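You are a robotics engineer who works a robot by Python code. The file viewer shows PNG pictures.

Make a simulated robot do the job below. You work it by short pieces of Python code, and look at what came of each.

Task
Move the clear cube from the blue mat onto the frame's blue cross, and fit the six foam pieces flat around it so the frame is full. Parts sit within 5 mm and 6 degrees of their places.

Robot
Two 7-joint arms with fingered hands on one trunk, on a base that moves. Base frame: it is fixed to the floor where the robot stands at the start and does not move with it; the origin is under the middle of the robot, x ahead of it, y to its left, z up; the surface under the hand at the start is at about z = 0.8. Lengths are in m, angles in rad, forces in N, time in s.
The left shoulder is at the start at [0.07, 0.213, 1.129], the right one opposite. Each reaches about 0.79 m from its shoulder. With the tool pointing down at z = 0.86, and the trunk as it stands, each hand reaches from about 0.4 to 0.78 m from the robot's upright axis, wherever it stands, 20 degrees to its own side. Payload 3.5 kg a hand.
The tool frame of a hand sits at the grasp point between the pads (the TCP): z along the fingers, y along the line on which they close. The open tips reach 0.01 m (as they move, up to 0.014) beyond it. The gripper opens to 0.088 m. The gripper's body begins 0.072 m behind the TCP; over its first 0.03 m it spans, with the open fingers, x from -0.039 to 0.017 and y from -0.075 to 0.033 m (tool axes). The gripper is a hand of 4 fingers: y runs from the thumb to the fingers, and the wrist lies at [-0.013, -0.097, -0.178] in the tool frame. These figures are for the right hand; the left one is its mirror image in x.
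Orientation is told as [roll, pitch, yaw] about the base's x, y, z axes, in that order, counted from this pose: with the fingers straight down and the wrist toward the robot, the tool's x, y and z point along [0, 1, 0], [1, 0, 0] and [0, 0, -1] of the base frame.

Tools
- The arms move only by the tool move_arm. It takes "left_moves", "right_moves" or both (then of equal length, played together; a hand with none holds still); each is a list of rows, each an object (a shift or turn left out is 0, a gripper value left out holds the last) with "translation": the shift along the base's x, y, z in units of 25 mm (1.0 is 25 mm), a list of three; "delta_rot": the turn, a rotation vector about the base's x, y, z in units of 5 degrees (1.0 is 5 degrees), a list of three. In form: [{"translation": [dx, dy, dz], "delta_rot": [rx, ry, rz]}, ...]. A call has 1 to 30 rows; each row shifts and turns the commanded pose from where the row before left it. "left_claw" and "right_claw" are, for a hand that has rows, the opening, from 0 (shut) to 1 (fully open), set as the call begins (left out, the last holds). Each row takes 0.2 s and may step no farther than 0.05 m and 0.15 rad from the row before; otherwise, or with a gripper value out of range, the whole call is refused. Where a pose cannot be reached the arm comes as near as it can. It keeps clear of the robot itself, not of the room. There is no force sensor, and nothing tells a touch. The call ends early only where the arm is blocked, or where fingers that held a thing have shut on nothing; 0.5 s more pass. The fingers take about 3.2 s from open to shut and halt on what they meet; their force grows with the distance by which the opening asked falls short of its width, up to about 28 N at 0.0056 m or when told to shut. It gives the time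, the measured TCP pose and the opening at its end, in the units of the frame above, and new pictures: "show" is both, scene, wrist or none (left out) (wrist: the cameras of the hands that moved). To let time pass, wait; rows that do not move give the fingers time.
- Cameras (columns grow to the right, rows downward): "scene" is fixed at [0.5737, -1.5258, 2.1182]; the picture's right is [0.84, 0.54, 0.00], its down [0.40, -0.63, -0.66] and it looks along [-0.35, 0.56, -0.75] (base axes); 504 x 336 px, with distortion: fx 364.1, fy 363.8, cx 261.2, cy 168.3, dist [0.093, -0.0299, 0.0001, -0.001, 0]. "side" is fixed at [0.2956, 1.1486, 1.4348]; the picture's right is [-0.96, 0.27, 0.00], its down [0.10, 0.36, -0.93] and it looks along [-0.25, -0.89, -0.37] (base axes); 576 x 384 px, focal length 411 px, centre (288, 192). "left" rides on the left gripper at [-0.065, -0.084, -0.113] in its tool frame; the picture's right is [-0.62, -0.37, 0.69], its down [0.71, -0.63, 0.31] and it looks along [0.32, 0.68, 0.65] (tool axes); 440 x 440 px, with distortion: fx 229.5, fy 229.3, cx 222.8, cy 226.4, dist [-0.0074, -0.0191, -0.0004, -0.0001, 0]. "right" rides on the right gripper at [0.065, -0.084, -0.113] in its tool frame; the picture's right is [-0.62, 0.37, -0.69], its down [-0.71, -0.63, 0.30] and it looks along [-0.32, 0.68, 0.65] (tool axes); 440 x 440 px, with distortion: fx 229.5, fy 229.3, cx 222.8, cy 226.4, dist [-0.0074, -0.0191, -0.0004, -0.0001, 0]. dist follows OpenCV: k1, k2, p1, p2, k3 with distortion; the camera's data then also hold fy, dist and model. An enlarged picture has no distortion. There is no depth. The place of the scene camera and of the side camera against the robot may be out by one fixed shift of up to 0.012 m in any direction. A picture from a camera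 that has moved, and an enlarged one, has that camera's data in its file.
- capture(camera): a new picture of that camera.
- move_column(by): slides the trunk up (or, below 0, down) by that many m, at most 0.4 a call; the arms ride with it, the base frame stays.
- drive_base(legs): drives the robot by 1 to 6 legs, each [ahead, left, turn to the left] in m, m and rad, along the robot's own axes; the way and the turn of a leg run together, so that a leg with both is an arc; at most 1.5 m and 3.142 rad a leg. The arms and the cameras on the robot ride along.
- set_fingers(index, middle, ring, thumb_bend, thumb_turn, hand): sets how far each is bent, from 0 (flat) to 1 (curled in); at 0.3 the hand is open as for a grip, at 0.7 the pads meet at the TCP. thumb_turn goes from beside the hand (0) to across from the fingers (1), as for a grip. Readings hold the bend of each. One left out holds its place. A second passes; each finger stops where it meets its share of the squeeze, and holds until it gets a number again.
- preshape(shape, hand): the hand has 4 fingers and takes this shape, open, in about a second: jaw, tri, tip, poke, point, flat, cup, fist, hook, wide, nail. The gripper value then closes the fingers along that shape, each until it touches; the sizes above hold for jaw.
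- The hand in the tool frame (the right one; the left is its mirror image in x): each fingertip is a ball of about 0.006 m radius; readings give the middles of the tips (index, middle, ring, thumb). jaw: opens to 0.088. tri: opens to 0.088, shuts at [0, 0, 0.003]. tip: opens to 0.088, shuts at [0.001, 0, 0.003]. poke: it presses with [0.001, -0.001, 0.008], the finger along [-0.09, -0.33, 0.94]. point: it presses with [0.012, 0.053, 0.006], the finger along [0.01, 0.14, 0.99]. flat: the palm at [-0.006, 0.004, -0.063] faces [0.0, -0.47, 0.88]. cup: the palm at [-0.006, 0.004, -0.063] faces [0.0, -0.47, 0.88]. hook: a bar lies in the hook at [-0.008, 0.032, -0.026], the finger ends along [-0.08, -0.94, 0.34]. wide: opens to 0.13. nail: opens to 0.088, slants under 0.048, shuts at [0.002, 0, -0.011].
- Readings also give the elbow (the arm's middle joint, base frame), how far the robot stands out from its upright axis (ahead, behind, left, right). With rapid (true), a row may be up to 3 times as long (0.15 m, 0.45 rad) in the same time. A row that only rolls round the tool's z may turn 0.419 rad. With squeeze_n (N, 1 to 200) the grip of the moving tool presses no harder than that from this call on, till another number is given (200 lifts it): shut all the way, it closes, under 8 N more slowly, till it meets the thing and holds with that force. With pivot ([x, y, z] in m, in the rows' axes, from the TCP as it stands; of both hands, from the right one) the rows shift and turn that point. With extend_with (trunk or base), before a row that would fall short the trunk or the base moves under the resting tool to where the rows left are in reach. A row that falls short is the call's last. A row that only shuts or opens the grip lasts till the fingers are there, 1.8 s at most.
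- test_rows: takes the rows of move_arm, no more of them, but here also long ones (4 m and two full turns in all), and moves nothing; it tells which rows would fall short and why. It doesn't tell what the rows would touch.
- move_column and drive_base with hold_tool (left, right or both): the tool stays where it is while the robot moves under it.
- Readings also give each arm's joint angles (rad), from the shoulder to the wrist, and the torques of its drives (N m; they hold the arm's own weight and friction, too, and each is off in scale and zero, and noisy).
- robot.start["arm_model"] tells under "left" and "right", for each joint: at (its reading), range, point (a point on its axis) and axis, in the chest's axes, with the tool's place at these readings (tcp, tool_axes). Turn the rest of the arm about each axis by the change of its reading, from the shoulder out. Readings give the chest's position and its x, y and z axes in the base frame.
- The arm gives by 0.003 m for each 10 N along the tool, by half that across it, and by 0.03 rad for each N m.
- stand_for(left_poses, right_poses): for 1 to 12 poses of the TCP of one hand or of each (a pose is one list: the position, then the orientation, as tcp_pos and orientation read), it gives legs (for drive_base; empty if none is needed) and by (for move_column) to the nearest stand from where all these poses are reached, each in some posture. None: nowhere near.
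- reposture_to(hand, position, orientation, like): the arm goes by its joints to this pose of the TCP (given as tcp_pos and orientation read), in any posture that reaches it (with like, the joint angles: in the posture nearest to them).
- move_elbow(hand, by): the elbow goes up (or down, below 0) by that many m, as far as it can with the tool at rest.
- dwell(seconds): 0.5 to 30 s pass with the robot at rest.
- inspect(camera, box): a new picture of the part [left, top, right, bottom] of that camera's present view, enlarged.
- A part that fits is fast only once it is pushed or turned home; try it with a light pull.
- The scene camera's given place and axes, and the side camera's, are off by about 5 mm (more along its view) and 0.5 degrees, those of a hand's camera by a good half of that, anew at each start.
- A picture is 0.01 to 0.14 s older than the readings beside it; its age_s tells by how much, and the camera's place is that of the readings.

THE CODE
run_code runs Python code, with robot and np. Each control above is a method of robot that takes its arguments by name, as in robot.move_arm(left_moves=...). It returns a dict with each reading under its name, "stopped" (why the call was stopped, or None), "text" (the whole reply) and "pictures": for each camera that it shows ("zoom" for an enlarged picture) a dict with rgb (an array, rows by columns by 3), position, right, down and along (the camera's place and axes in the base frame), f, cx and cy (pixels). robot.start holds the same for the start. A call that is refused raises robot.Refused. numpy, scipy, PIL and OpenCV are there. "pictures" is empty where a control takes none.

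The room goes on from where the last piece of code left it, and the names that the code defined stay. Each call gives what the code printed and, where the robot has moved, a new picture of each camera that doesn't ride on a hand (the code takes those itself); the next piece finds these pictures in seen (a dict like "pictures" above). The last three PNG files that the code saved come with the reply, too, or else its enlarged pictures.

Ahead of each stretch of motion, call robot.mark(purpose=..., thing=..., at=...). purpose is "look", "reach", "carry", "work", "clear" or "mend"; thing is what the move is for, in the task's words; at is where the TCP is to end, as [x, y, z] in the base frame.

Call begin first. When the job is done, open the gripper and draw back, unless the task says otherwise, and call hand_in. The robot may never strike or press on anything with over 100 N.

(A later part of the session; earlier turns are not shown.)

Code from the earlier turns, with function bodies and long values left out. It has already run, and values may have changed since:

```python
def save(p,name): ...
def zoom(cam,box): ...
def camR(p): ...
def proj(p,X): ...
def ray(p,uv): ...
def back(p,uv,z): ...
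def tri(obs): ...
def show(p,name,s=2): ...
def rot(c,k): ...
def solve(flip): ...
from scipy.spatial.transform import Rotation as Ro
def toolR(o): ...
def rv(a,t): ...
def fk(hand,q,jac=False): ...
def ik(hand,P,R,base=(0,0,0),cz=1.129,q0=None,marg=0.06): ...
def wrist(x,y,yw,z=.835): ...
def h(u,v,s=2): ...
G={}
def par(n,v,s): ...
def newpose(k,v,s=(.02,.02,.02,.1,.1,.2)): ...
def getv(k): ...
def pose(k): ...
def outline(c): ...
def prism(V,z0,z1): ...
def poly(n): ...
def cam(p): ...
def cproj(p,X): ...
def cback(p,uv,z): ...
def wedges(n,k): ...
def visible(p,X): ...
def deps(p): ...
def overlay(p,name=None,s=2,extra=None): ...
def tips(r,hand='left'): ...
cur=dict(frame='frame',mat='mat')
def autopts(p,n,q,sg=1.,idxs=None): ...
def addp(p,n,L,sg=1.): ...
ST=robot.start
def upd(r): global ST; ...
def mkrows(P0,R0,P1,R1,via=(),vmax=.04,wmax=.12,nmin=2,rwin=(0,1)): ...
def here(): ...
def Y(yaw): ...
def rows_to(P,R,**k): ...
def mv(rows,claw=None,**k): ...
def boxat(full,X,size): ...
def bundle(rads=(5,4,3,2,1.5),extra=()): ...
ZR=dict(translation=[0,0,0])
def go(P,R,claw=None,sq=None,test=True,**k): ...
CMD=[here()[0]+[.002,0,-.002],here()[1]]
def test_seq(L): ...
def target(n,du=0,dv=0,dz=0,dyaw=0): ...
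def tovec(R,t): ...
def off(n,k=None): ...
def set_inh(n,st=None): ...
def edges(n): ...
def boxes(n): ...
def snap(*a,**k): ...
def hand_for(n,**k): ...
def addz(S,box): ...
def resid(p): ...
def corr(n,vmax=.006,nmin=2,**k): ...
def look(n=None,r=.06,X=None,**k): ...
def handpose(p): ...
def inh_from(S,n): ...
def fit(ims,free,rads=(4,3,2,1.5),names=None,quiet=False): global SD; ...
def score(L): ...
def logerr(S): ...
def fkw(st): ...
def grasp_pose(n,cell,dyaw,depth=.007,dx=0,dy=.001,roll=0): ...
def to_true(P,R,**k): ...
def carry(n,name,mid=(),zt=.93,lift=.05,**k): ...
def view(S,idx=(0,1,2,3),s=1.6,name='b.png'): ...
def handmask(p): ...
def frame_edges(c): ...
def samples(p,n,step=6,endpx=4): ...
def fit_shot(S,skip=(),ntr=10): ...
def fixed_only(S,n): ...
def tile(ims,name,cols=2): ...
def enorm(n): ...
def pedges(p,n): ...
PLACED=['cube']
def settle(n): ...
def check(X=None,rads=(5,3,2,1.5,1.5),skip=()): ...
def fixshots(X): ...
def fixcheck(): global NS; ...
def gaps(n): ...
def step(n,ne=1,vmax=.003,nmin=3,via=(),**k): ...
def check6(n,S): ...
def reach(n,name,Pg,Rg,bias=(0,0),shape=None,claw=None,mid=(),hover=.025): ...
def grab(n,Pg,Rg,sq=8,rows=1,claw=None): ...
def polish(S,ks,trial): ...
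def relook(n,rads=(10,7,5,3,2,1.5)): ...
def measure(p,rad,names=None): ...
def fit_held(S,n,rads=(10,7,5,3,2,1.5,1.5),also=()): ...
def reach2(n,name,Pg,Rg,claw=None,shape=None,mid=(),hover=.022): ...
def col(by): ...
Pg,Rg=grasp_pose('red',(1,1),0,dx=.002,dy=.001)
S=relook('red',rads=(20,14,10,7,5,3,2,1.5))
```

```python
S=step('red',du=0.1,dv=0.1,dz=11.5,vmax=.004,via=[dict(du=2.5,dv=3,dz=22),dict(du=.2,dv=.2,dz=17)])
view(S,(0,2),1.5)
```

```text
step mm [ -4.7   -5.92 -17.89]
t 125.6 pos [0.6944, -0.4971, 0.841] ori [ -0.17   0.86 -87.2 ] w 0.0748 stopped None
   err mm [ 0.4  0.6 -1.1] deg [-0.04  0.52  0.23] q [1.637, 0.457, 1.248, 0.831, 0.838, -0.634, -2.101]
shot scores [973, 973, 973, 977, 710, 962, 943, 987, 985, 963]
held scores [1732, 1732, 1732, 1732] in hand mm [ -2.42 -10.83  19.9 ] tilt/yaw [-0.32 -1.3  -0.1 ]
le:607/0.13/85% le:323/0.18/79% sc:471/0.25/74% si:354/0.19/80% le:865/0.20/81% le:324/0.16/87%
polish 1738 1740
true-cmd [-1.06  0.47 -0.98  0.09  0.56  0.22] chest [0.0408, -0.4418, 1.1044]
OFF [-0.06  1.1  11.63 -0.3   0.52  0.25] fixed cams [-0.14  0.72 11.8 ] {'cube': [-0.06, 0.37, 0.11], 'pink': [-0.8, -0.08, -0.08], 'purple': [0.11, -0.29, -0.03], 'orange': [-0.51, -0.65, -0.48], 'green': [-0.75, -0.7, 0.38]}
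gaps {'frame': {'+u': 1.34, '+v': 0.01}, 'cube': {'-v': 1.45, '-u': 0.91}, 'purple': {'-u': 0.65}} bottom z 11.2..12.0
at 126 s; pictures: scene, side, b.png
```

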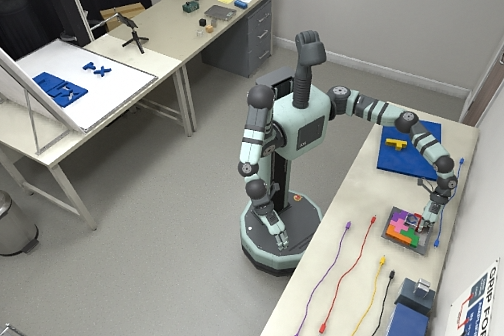

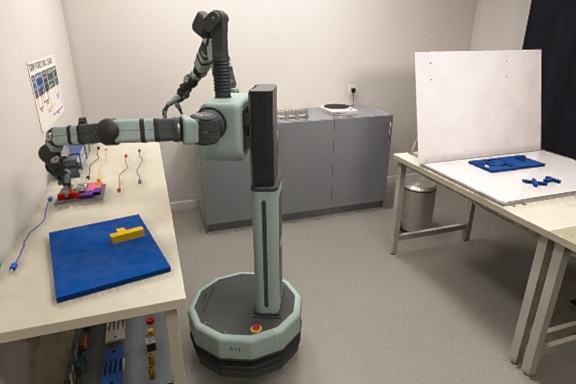

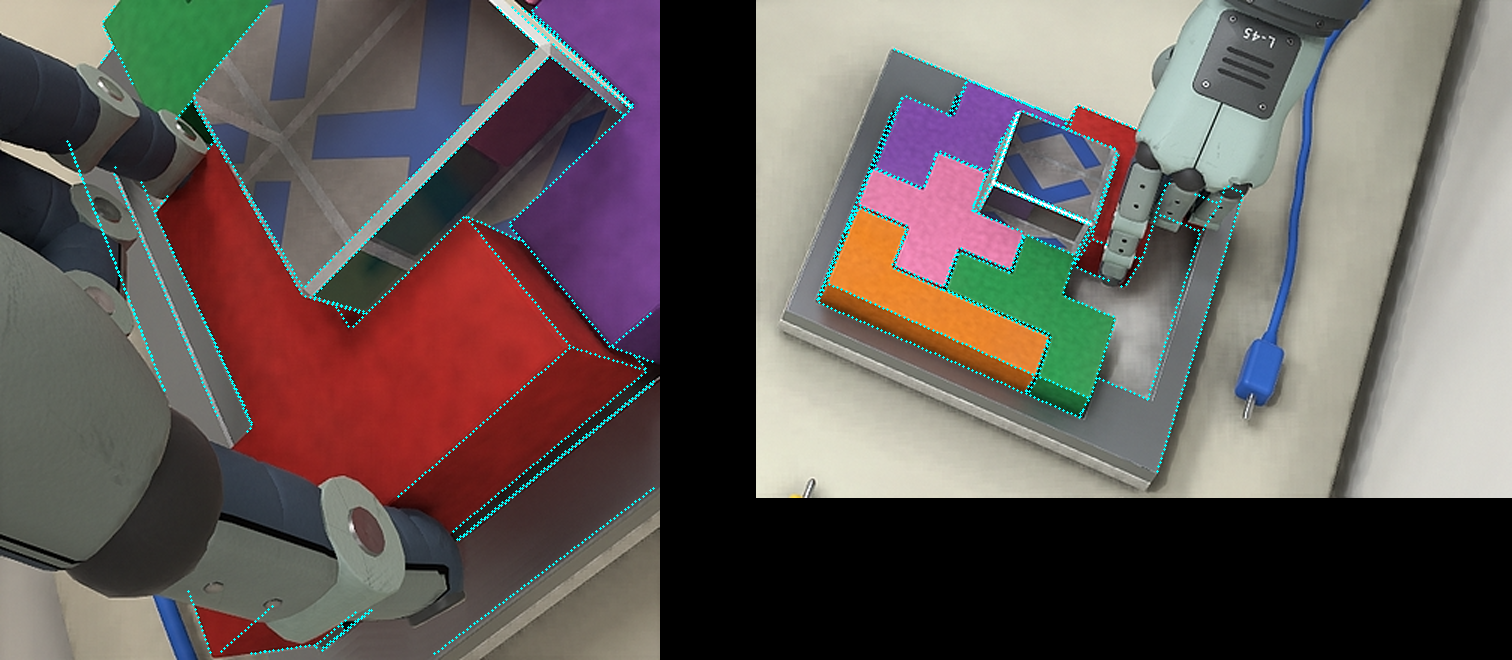

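```python
S=step('red',ne=2,du=0.0,dv=-0.1,dz=10.6)
show(S[2],'a.png',1)
```

```text
step mm [-0.1  -0.8  -1.04]
t 126.6 pos [0.6932, -0.4987, 0.8399] ori [  0.23   1.2  -87.2 ] w 0.0748 stopped None
   err mm [-0.7 -0.2 -1.2] deg [0.05 0.39 0.35] q [1.635, 0.456, 1.248, 0.836, 0.834, -0.621, -2.1]
shot scores [990, 991, 520, 991, 751, 990, 990, 992, 989, 991]
held scores [1654, 1654, 1654, 1655] in hand mm [ -2.45 -10.81  19.94] tilt/yaw [-0.34 -1.22 -0.12]
le:540/0.15/84% le:326/0.19/78% sc:466/0.25/71% si:350/0.18/80% le:853/0.18/80% le:324/0.17/83%
polish 1661 1683
true-cmd [-0.87  0.02 -1.3   0.1   0.42  0.44] chest [0.0408, -0.4418, 1.1044]
OFF [ 0.05 -0.07 10.3   0.03  0.16  0.29] fixed cams [ 0.03 -0.34 10.53] {'cube': [-0.1, 0.35, 0.18], 'pink': [-0.79, -0.08, -0.03], 'purple': [0.12, -0.36, 0.05], 'orange': [-0.5, -0.65, -0.45], 'green': [-0.71, -0.62, 0.39]}
gaps {'frame': {'+u': 1.23, '+v': 1.15}, 'cube': {'-v': 0.28, '-u': 1.09}, 'purple': {'-u': 0.77}} bottom z 10.2..10.4
at 127 s; pictures: scene, side, a.png
```

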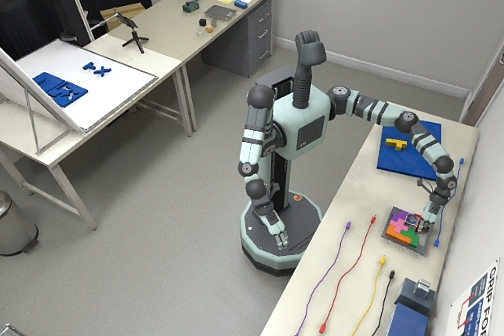

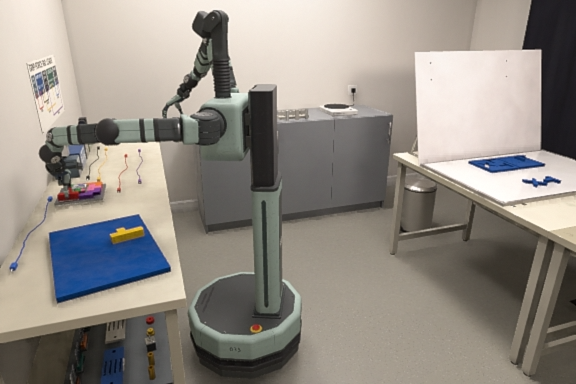

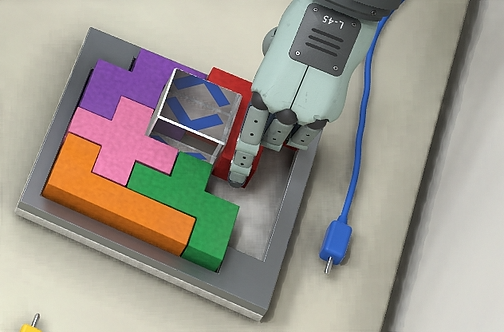

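```python
S=step('red',ne=3,du=-0.45,dv=0.7,dz=0.0,dyaw=.1,via=[dict(du=-.05,dv=-.05,dz=5)])
view(S,(0,2),1.5)
```

```text
step mm [ -0.49   0.79 -10.49]
t 127.9 pos [0.6913, -0.4984, 0.8303] ori [  0.23   1.2  -87.2 ] w 0.0748 stopped None
   err mm [-2.1 -0.7 -0.3] deg [0.1  0.48 0.33] q [1.616, 0.457, 1.248, 0.841, 0.815, -0.613, -2.098]
shot scores [820, 815, 349, 822, 830, 823, 819, 819, 820, 821]
held scores [1573, 1573, 1513, 1513] in hand mm [ -2.52 -10.99  19.76] tilt/yaw [-0.32 -1.17 -0.25]
le:479/0.14/77% le:318/0.23/79% sc:457/0.25/75% si:339/0.16/86% le:779/0.17/79% le:270/0.10/88%
polish 1575 1588
true-cmd [-1.56 -0.55 -0.85  0.15  0.51  0.34] chest [0.0408, -0.4419, 1.1044]
OFF [-1.16  0.39  0.41  0.11  0.13  0.13] fixed cams [-1.2   0.12  0.32] {'cube': [-0.04, 0.28, 0.1], 'pink': [-0.75, -0.14, -0.02], 'purple': [-0.26, -0.41, 0.31], 'orange': [-0.56, -0.69, -0.48], 'green': [-0.78, -0.68, 0.37]}
gaps {'frame': {'+u': 2.42, '+v': 0.79}, 'cube': {'-v': 0.91, '-u': -0.2}, 'purple': {'-u': 0.09}} bottom z 0.3..0.5
at 128 s; pictures: scene, side, b.png
```

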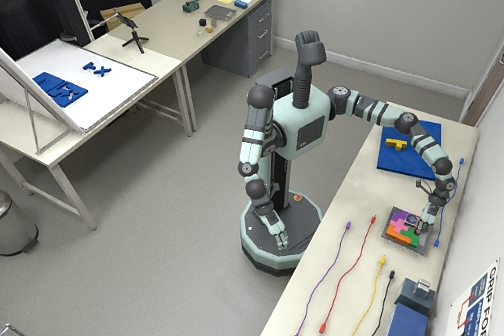

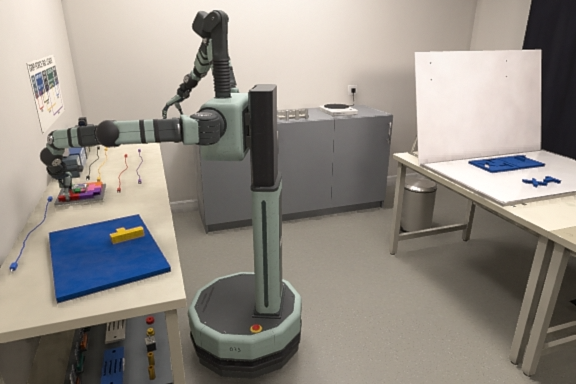

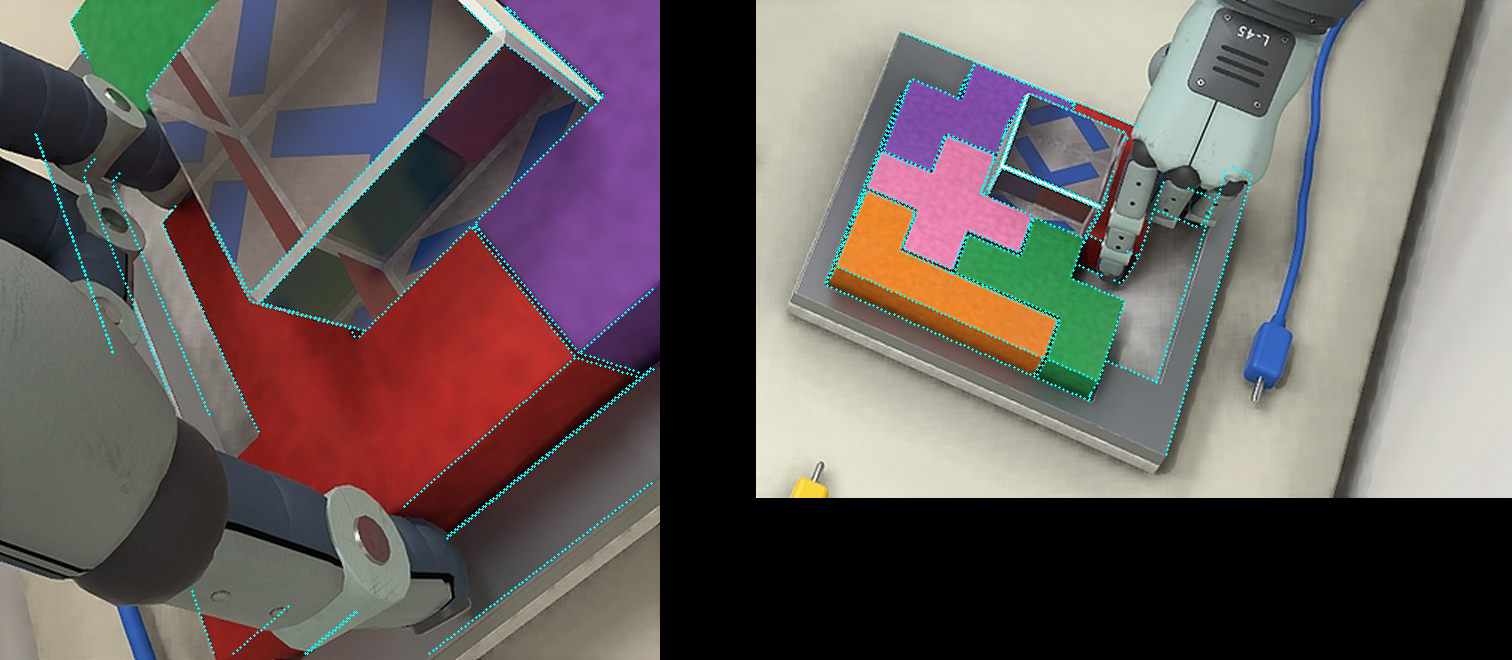

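```python
robot.mark(purpose="clear",thing="red foam piece",at=(here()[0]+[0,0,.07]).tolist())
mv([ZR],claw=.94);print(ST['left_fingertips'])
PLACED.append('red');S=check(skip=['red']);polish(S,[cur[m] for m in PLACED],[cur['red'],cur['cube']]);print({m:off(m)[[0,1,5]].tolist() for m in PLACED});check6('red',S)
tile([overlay(p,s=1.4,extra=tips(ST)) for p in (S[0],S[1],S[2],S[3])],'b.png')
```

```text
t 129.4 pos [0.6913, -0.4985, 0.8305] ori [  0.23   1.2  -87.2 ] w 0.0793 stopped None
[[0.0, 0.0449, 0.0027], [0.0079, -0.0032, -0.0419], [0.0213, -0.0052, -0.0504], [0.0, -0.0469, 0.0026]]
shot scores [913, 908, 448, 911, 912, 911, 914, 911, 913, 913]
le:477/0.18/69% le:326/0.23/78% sc:452/0.25/73% si:336/0.16/90% le:795/0.19/74% le:277/0.18/81%
cube [-0.06  0.31 -0.34  0.    0.    0.1 ]
pink [-0.76 -0.1  -0.32  0.    0.   -0.02]
purple [-0.14 -0.3  -0.23  0.    0.    0.24]
orange [-0.57 -0.69 -0.32  0.    0.   -0.48]
green [-0.86 -0.78 -0.31  0.    0.    0.36]
red [-1.41  0.83 -0.19  0.    0.    0.65]
le:476/0.14/76% le:325/0.22/78% sc:454/0.25/74% si:340/0.17/86% le:793/0.17/77% le:278/0.14/85%
polish 1525 1581
{'cube': [-0.04, 0.27, 0.08], 'pink': [-0.75, -0.12, -0.03], 'purple': [-0.25, -0.41, 0.27], 'orange': [-0.58, -0.7, -0.48], 'green': [-0.84, -0.69, 0.34], 'red': [-1.1, 0.69, 0.41]}
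le:100/0.15/94% le:31/0.11/90% sc:27/0.37/77% si:31/0.21/70% le:61/0.15/93% le:69/0.12/86%
6dof [-1.12  0.77 -0.15  0.07 -0.49  0.66]
at 129 s; pictures: scene, side, b.png
```

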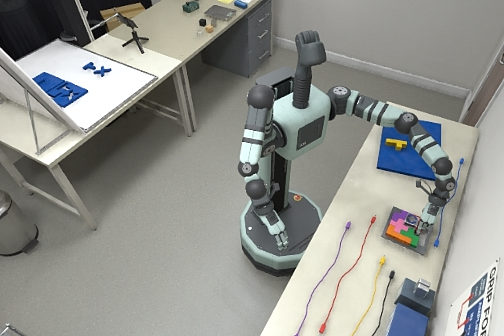

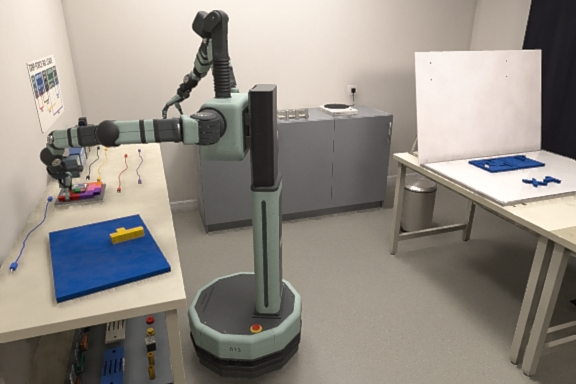

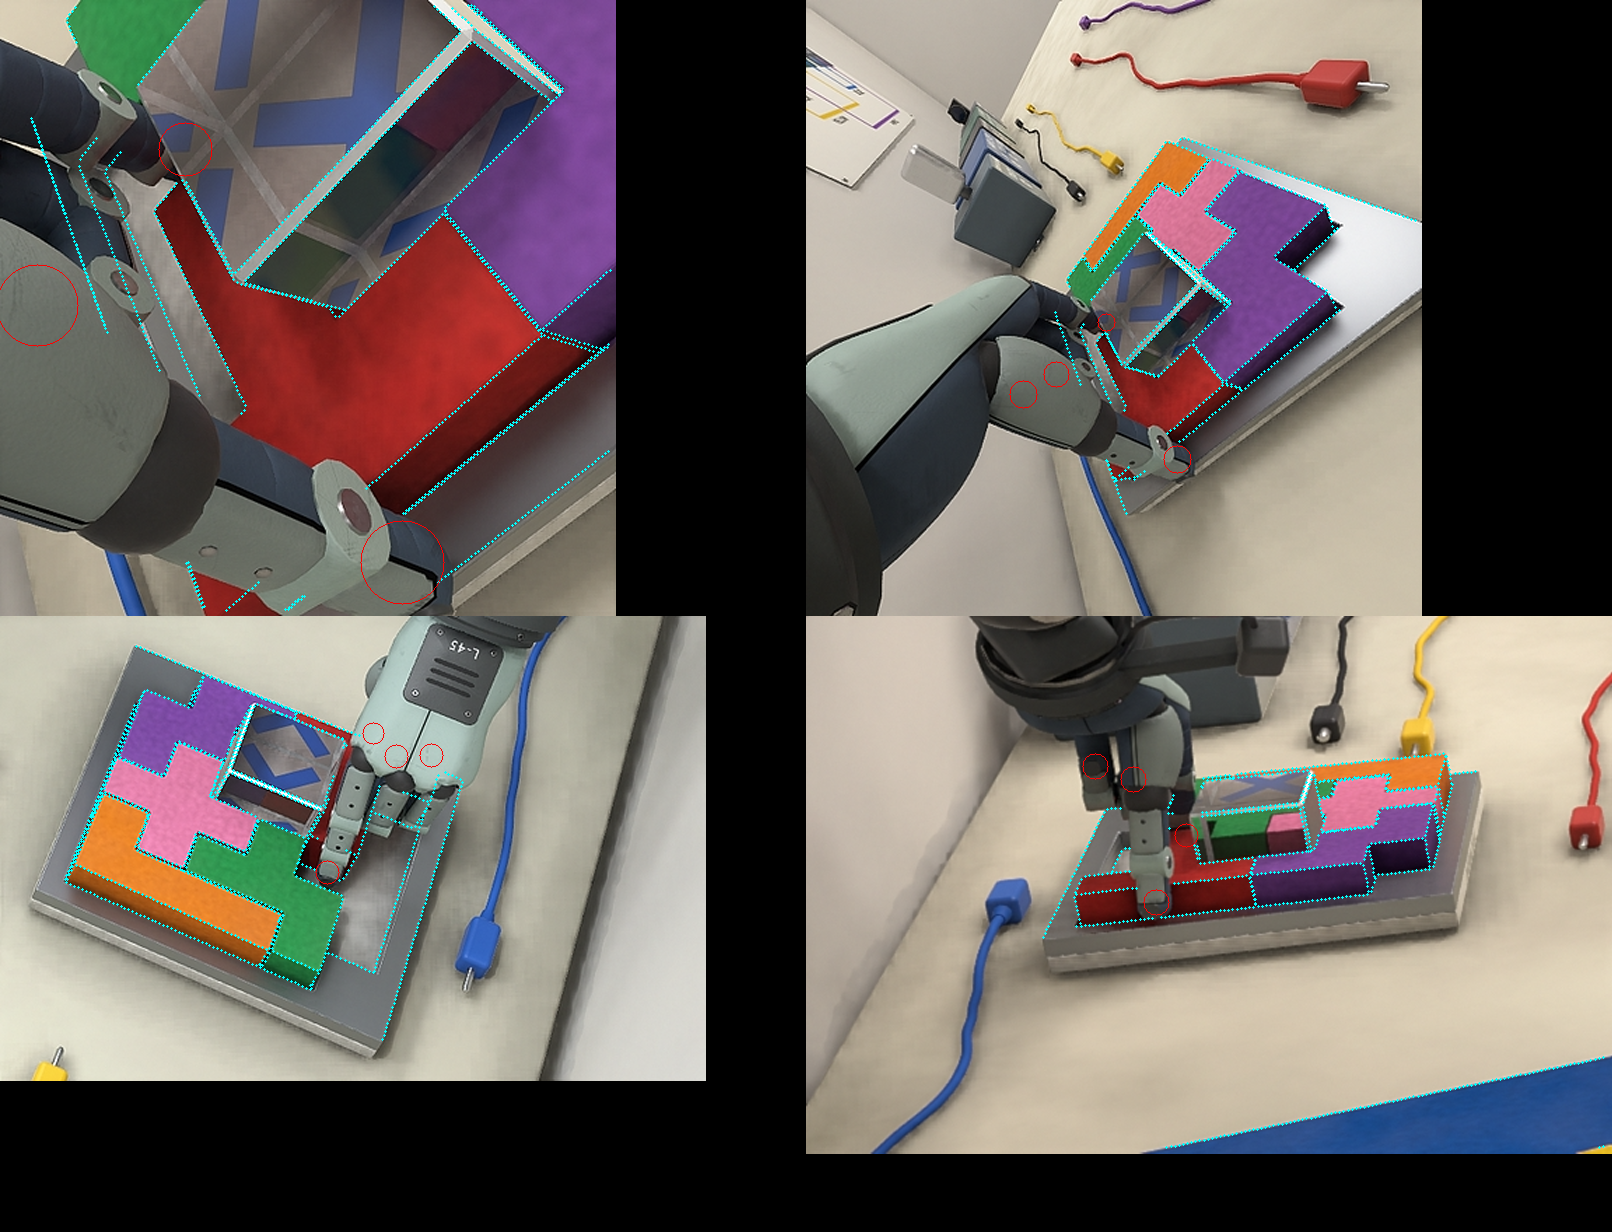

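```python
def mkrows(P0,R0,P1,R1,via=(),vmax=.04,wmax=.12,nmin=2,rwin=(0,1),turn=0):
    C=np.array([P0,*via,P1],float)
    for _ in range(4):
        if len(C)<3:break
        Q=[C[0]]
        for i in range(len(C)-1):
            if i>0:Q.append(.75*C[i]+.25*C[i+1])
            if i<len(C)-2:Q.append(.25*C[i]+.75*C[i+1])
        C=np.array(Q+[C[-1]])
    s=np.r_[0,np.cumsum(np.linalg.norm(np.diff(C,axis=0),axis=1))+1e-9];w=Ro.from_matrix(rv([0,0,1],-turn)@R1@R0.T).as_rotvec()
    for n in range(nmin,31):
        v=np.minimum(1,np.minimum(np.arange(1,n+1)/2.5,np.arange(n,0,-1)/3.));u=np.r_[0,np.cumsum(v)]/v.sum()
        P=np.stack([np.interp(u*s[-1],s,C[:,i]) for i in range(3)],1);ur=np.clip((u-rwin[0])/(rwin[1]-rwin[0]),0,1)
        RR=Ro.from_rotvec(np.outer(ur,[0,0,turn]))*Ro.from_rotvec(np.outer(ur,w));dw=(RR[1:]*RR[:-1].inv()).as_rotvec()
        if np.linalg.norm(np.diff(P,axis=0),axis=1).max()<=vmax and np.linalg.norm(dw,axis=1).max()<=wmax:break
    return [dict(translation=(d/.025).tolist(),delta_rot=(k/np.radians(5)).tolist()) for d,k in zip(np.diff(P,axis=0),dw)]
Pg,Rg=grasp_pose('yellow',(2,.5),90,depth=.0035,dx=-.003,dy=.002)
Rg=Rg@rv([1,0,0],np.radians(2.5))
top=G['matz.z']+G['H'];print('thumb, index below top mm',[(top-(Pg+Rg@t)[2])*1e3 for t in ([0,-.0298,.0026],[0,.0251,.003])])
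c1=CMD[0]+[.002,0,.05]
rows=mkrows(c1,CMD[1],Pg+[0,0,.022],Rg,via=[c1+[0,.01,.04],[.58,-.22,.94],Pg+[0,0,.08]],wmax=.14,rwin=(0,.98),turn=np.radians(196))
print(len(rows),max(np.linalg.norm(r['delta_rot'])*np.radians(5) for r in rows))
print(robot.test_rows(left_moves=[dict(translation=[.08,0,2])]+rows+[dict(translation=[0,0,-.9])])['text'])
```

```text
thumb, index below top mm [np.float64(1.7976676326257879), np.float64(4.591991287615449)]
27 0.13864711605772775
every row is in reach
left fingertips at the last pose, as now bent (base frame): [[0.457, -0.048, 0.834], [0.464, -0.094, 0.882], [0.452, -0.1, 0.889], [0.486, -0.135, 0.839]]
at 129 s; pictures: scene, side
```

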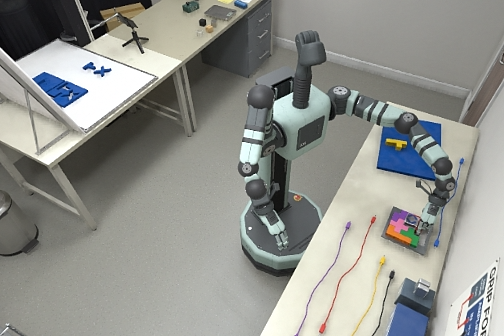

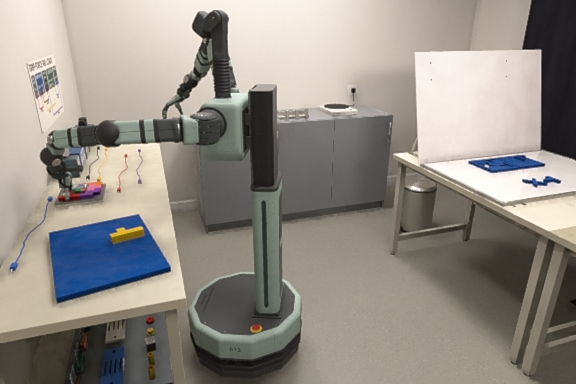

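```python
robot.mark(purpose="reach",thing="yellow foam piece",at=Pg.tolist())
lift=[dict(translation=[.08*f,0,2*f]) for f in (.25,.4,.35)]
mv(lift+rows);assert ST['stopped'] is None
CMD=[Pg+[0,0,.022],Rg.copy()];print(ST['left_joint angles'],ST['chest position'])
S=look(X=Pg+[0,0,.01]);fit_shot(S,ntr=4);logerr(S);F=fixcheck()
tile([overlay(p,s=1.4,extra=tips(ST)) for p in (S[1],F[0],S[2],S[3])],'b.png')
```

```text
t 136.0 pos [0.4697, -0.0893, 0.8611] ori [  0.     2.23 108.4 ] w 0.0791 stopped None
[2.587, 0.717, -0.087, 2.131, 1.175, -0.213, 1.457] [0.0406, -0.4407, 1.1051]
shot scores [333, 333, 333, 333]
true-cmd [-0.52  1.32 -0.82  0.21  0.15  0.09] chest [0.0406, -0.4407, 1.1051]
sc:497/0.18/79% si:309/0.16/85%
cube [ 0.07  0.17 -0.32  0.    0.    0.14]
pink [-0.65 -0.19 -0.27  0.    0.   -0.08]
purple [-0.2  -0.48 -0.25  0.    0.    0.37]
orange [-0.5  -0.69 -0.32  0.    0.   -0.48]
green [-0.84 -0.79 -0.32  0.    0.    0.26]
red [-1.12  0.39 -0.35  0.    0.    0.45]
at 136 s; pictures: scene, side, b.png
```

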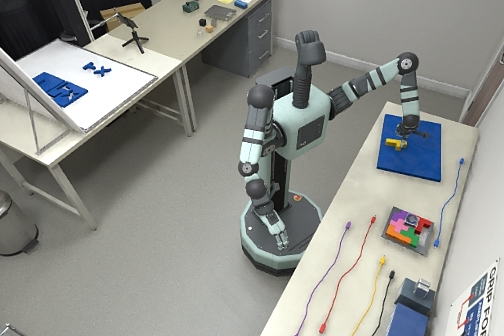

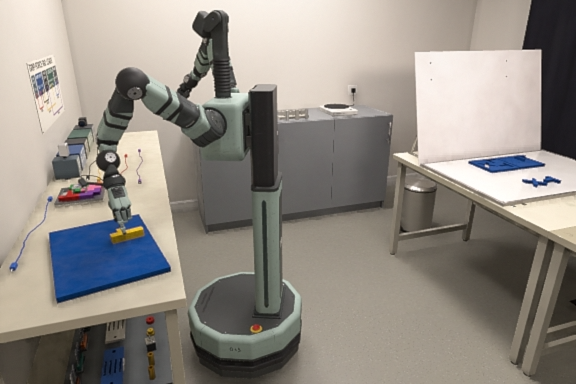

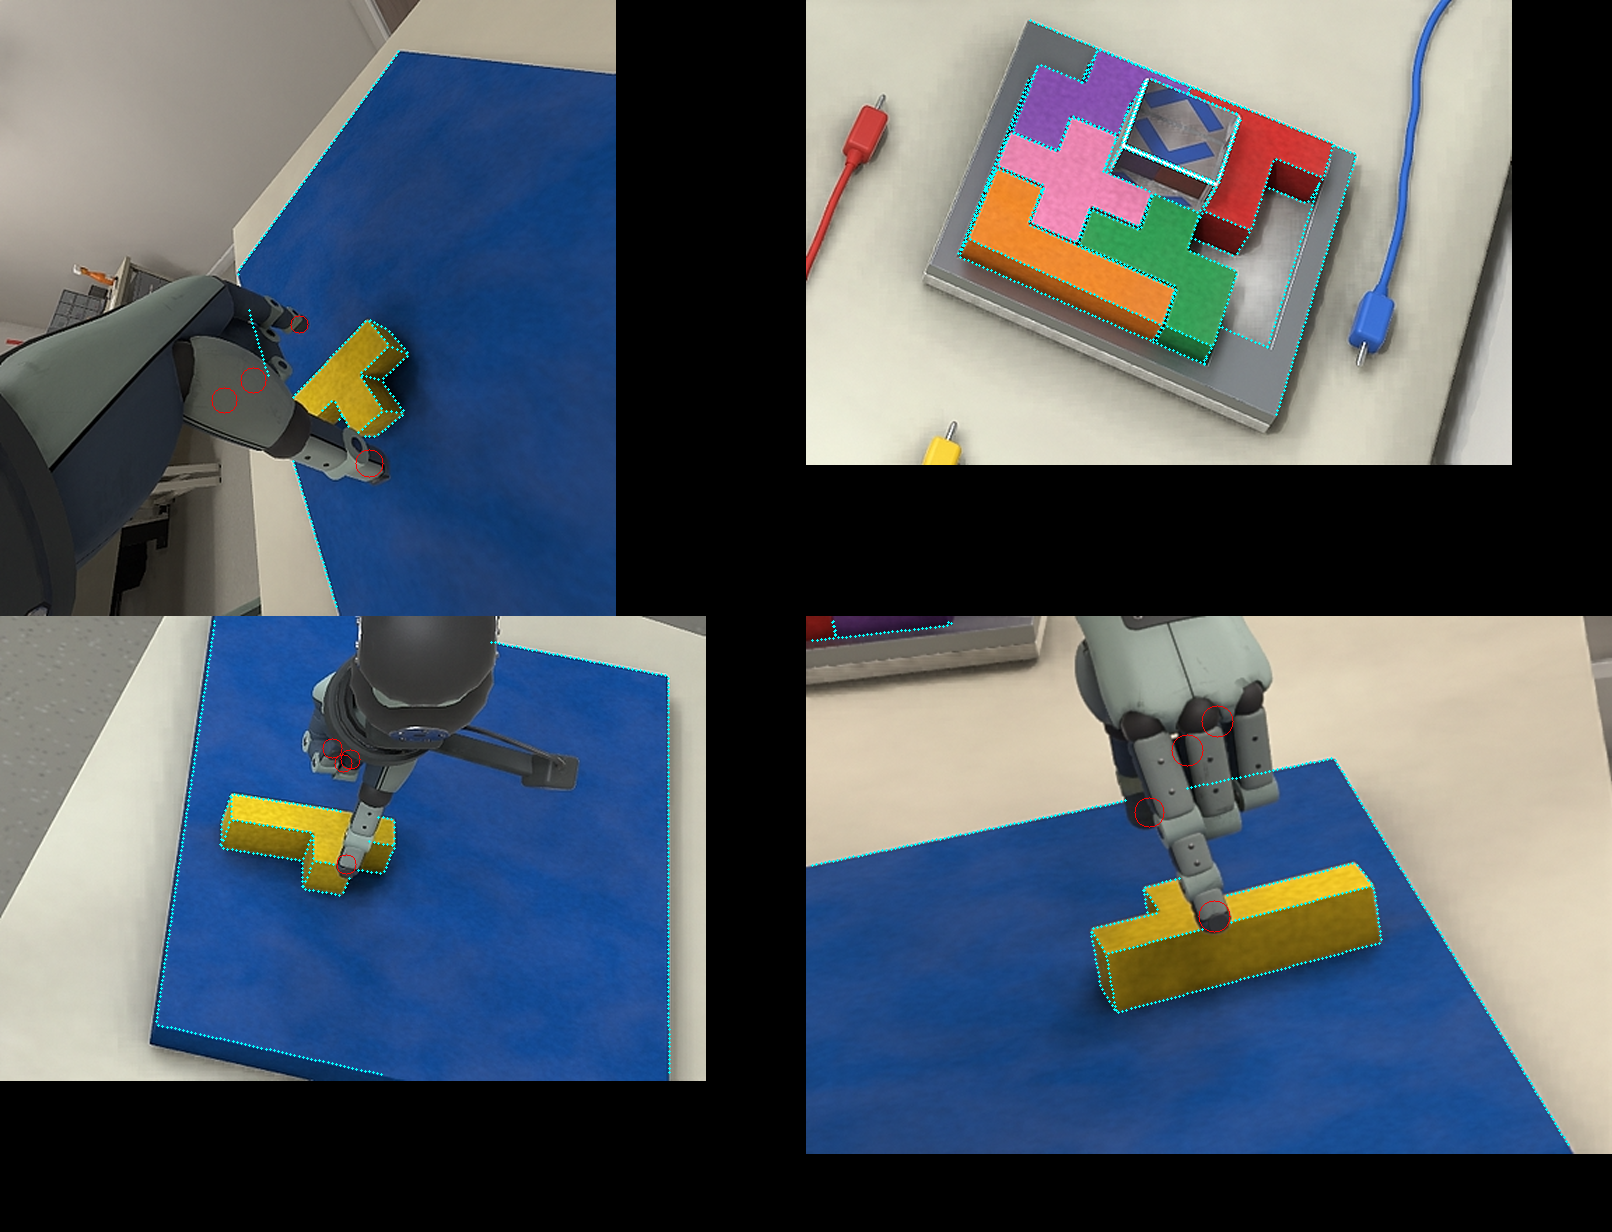

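```python
to_true(Pg,Rg,vmax=.007,claw=.66)
S=look(X=Pg);fit_shot(S,ntr=4);logerr(S);P,R=handpose(S[0]);print(ST['left_fingertips'])
TT=np.array(ST['left_fingertips'])@R.T+P
print('thumb, index below top mm',[(top-(P+R@t)[2])*1e3 for t in ([0,-.0298,.0026],[0,.0251,.003])],(top-TT[:,2])*1e3,(P-Pg)@Rg*1e3)
tile([overlay(S[0],s=2,extra=TT),overlay(S[2],s=4,extra=TT)[200:1080,560:1440],overlay(S[3],s=4,extra=TT)[300:1180,700:1580]],'b.png')
```

```text
t 137.4 pos [0.4711, -0.0909, 0.8402] ori [  0.06   2.75 108.46] w 0.0602 stopped None
   err mm [-0.8  0.3 -0.6] deg [-0.05  0.13 -0.08] q [2.512, 0.737, -0.072, 2.112, 1.14, -0.169, 1.482]
shot scores [237, 237, 237, 237]
true-cmd [-0.    1.41 -0.91 -0.01  0.08  0.07] chest [0.0408, -0.4407, 1.105]
[[0.0002, 0.0351, 0.004], [0.0086, -0.0036, -0.0397], [0.0208, -0.0059, -0.0473], [-0.0007, -0.0353, 0.0031]]
thumb, index below top mm [np.float64(1.7666685863674259), np.float64(4.784058345488118)] [  6.2598 -39.2361 -46.9374   2.0039] [-0.5187 -0.076   0.094 ]
at 137 s; pictures: scene, side, b.png
```

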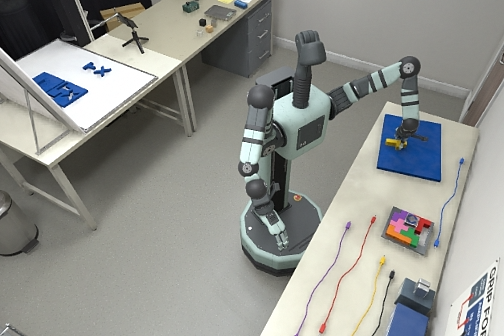

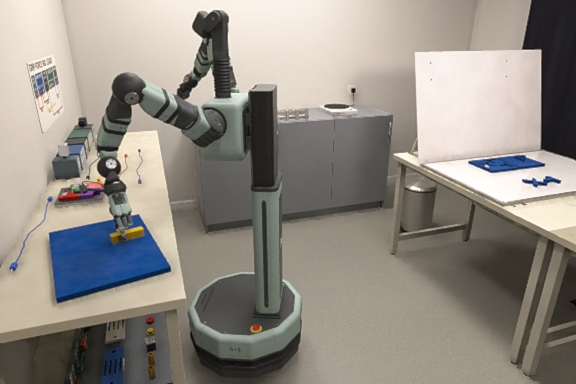

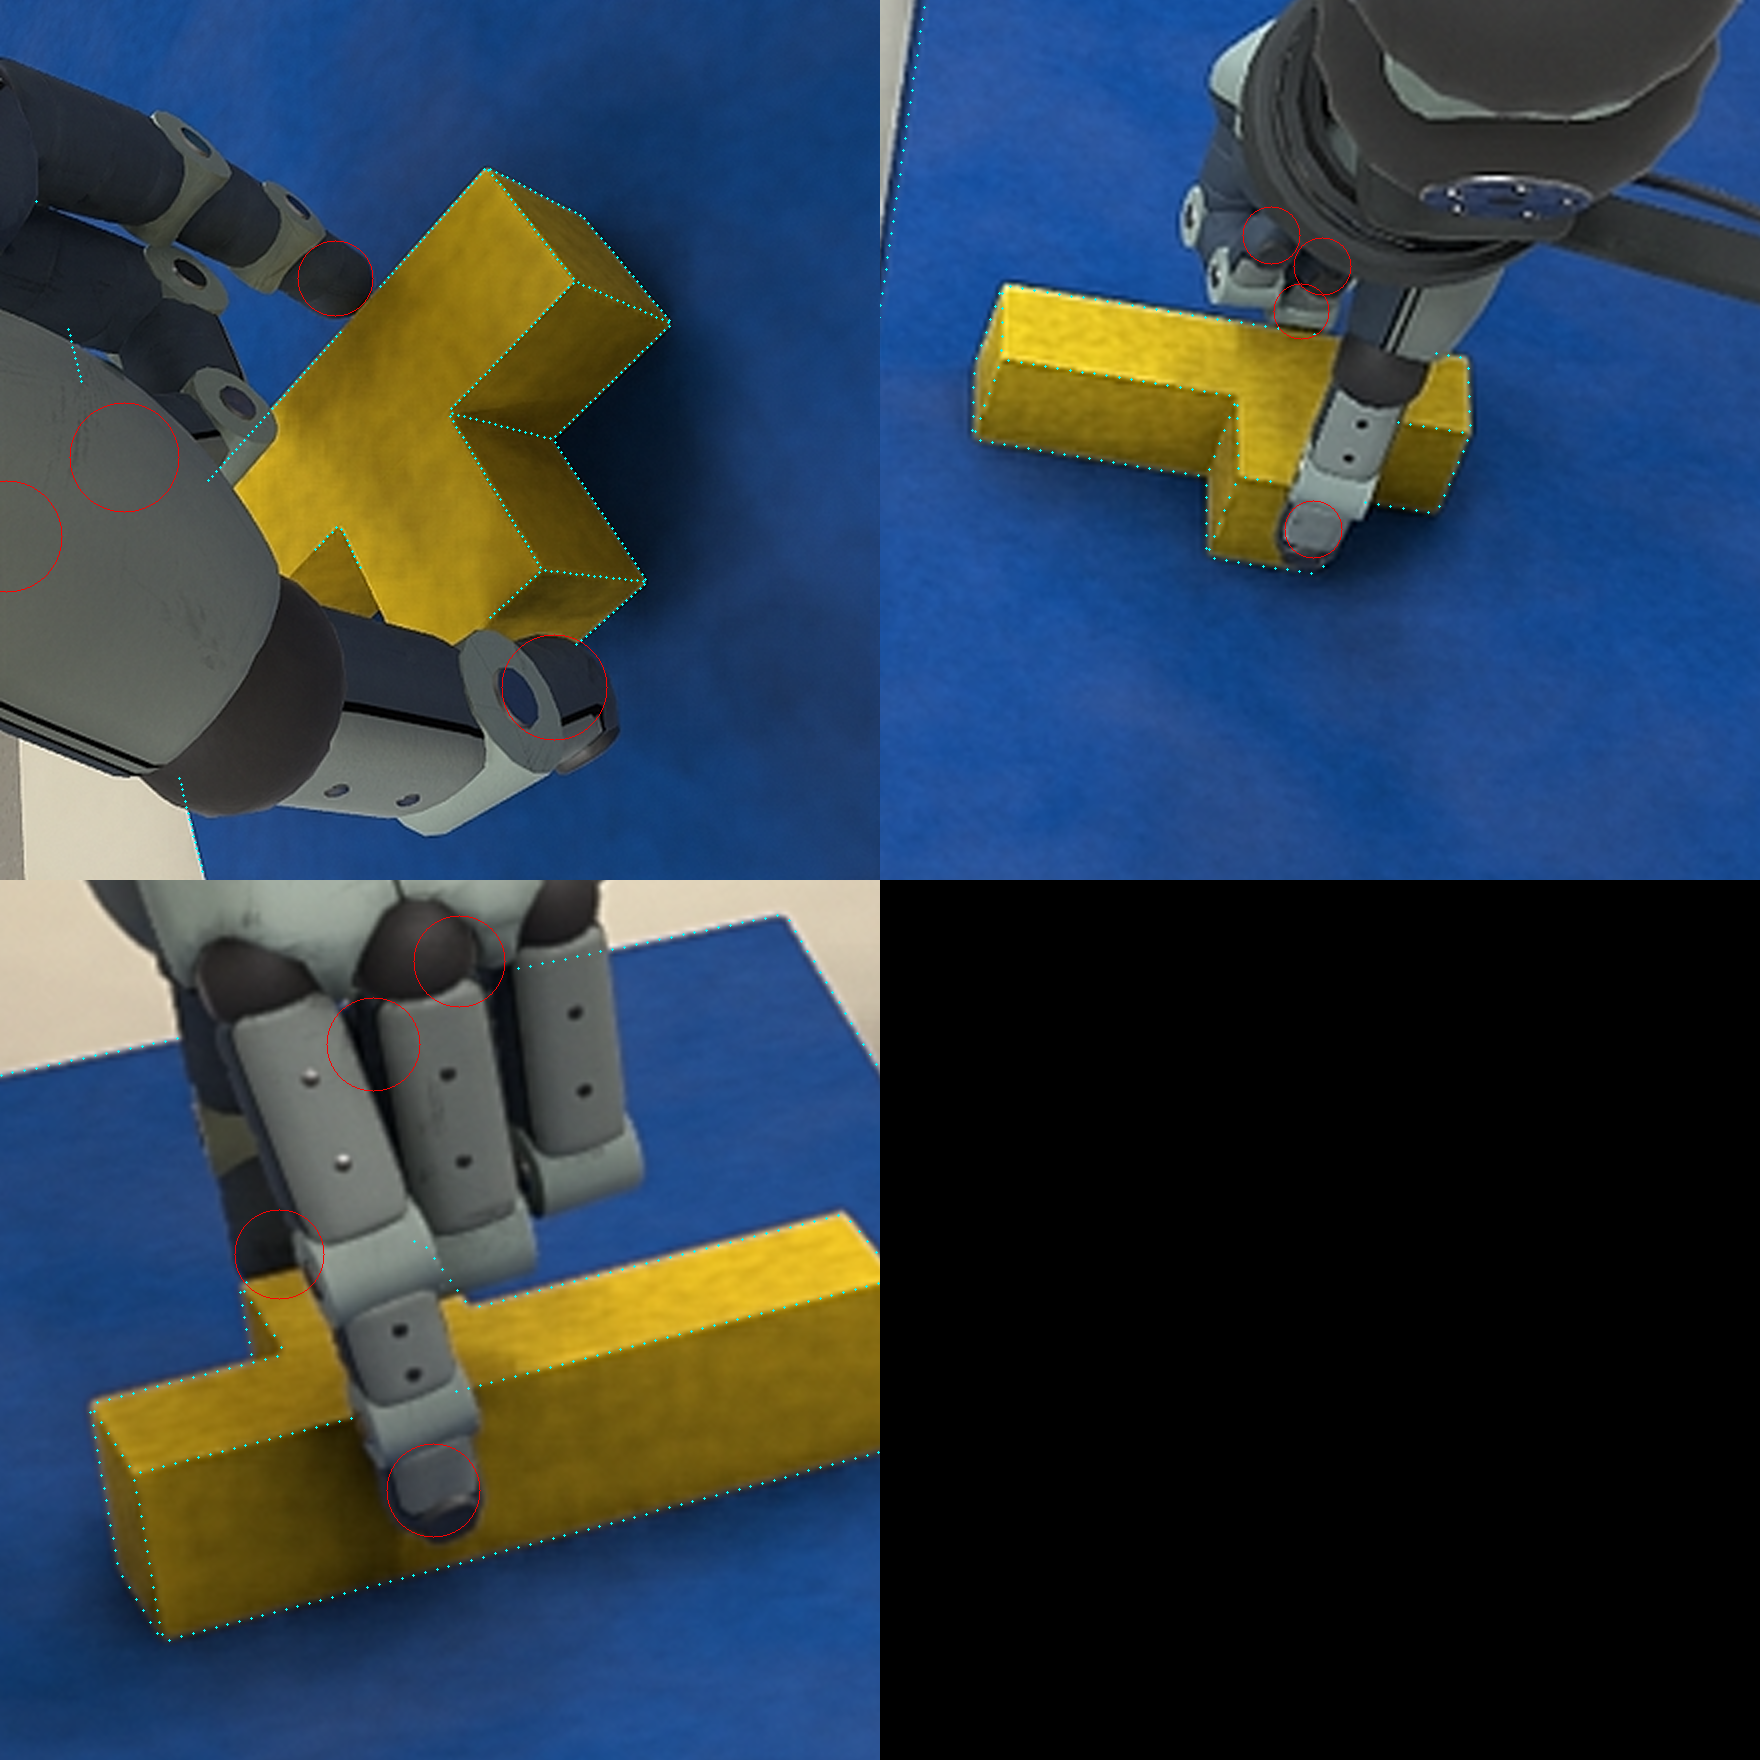

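```python
r=mv([ZR],claw=0,squeeze_n=9)
set_inh('yellow'); Sg=look('yellow',rads=(20,14,10,7,5,3,2,1.5)); logerr(Sg); view(Sg)
```

```text
t 139.1 pos [0.471, -0.0908, 0.8403] ori [  0.06   2.75 108.46] w 0.0417 stopped None
shot scores [71, 71, 71, 71, 71, 71, 71, 71, 71, 71]
held scores [529, 530, 530, 530] in hand mm [13.35  7.93 22.66] tilt/yaw [ -0.29  -2.33 -89.54]
true-cmd [-0.31  1.78 -0.66 -0.05 -0.02 -0.1 ] chest [0.0407, -0.4406, 1.105]
at 139 s; pictures: scene, side, b.png
```

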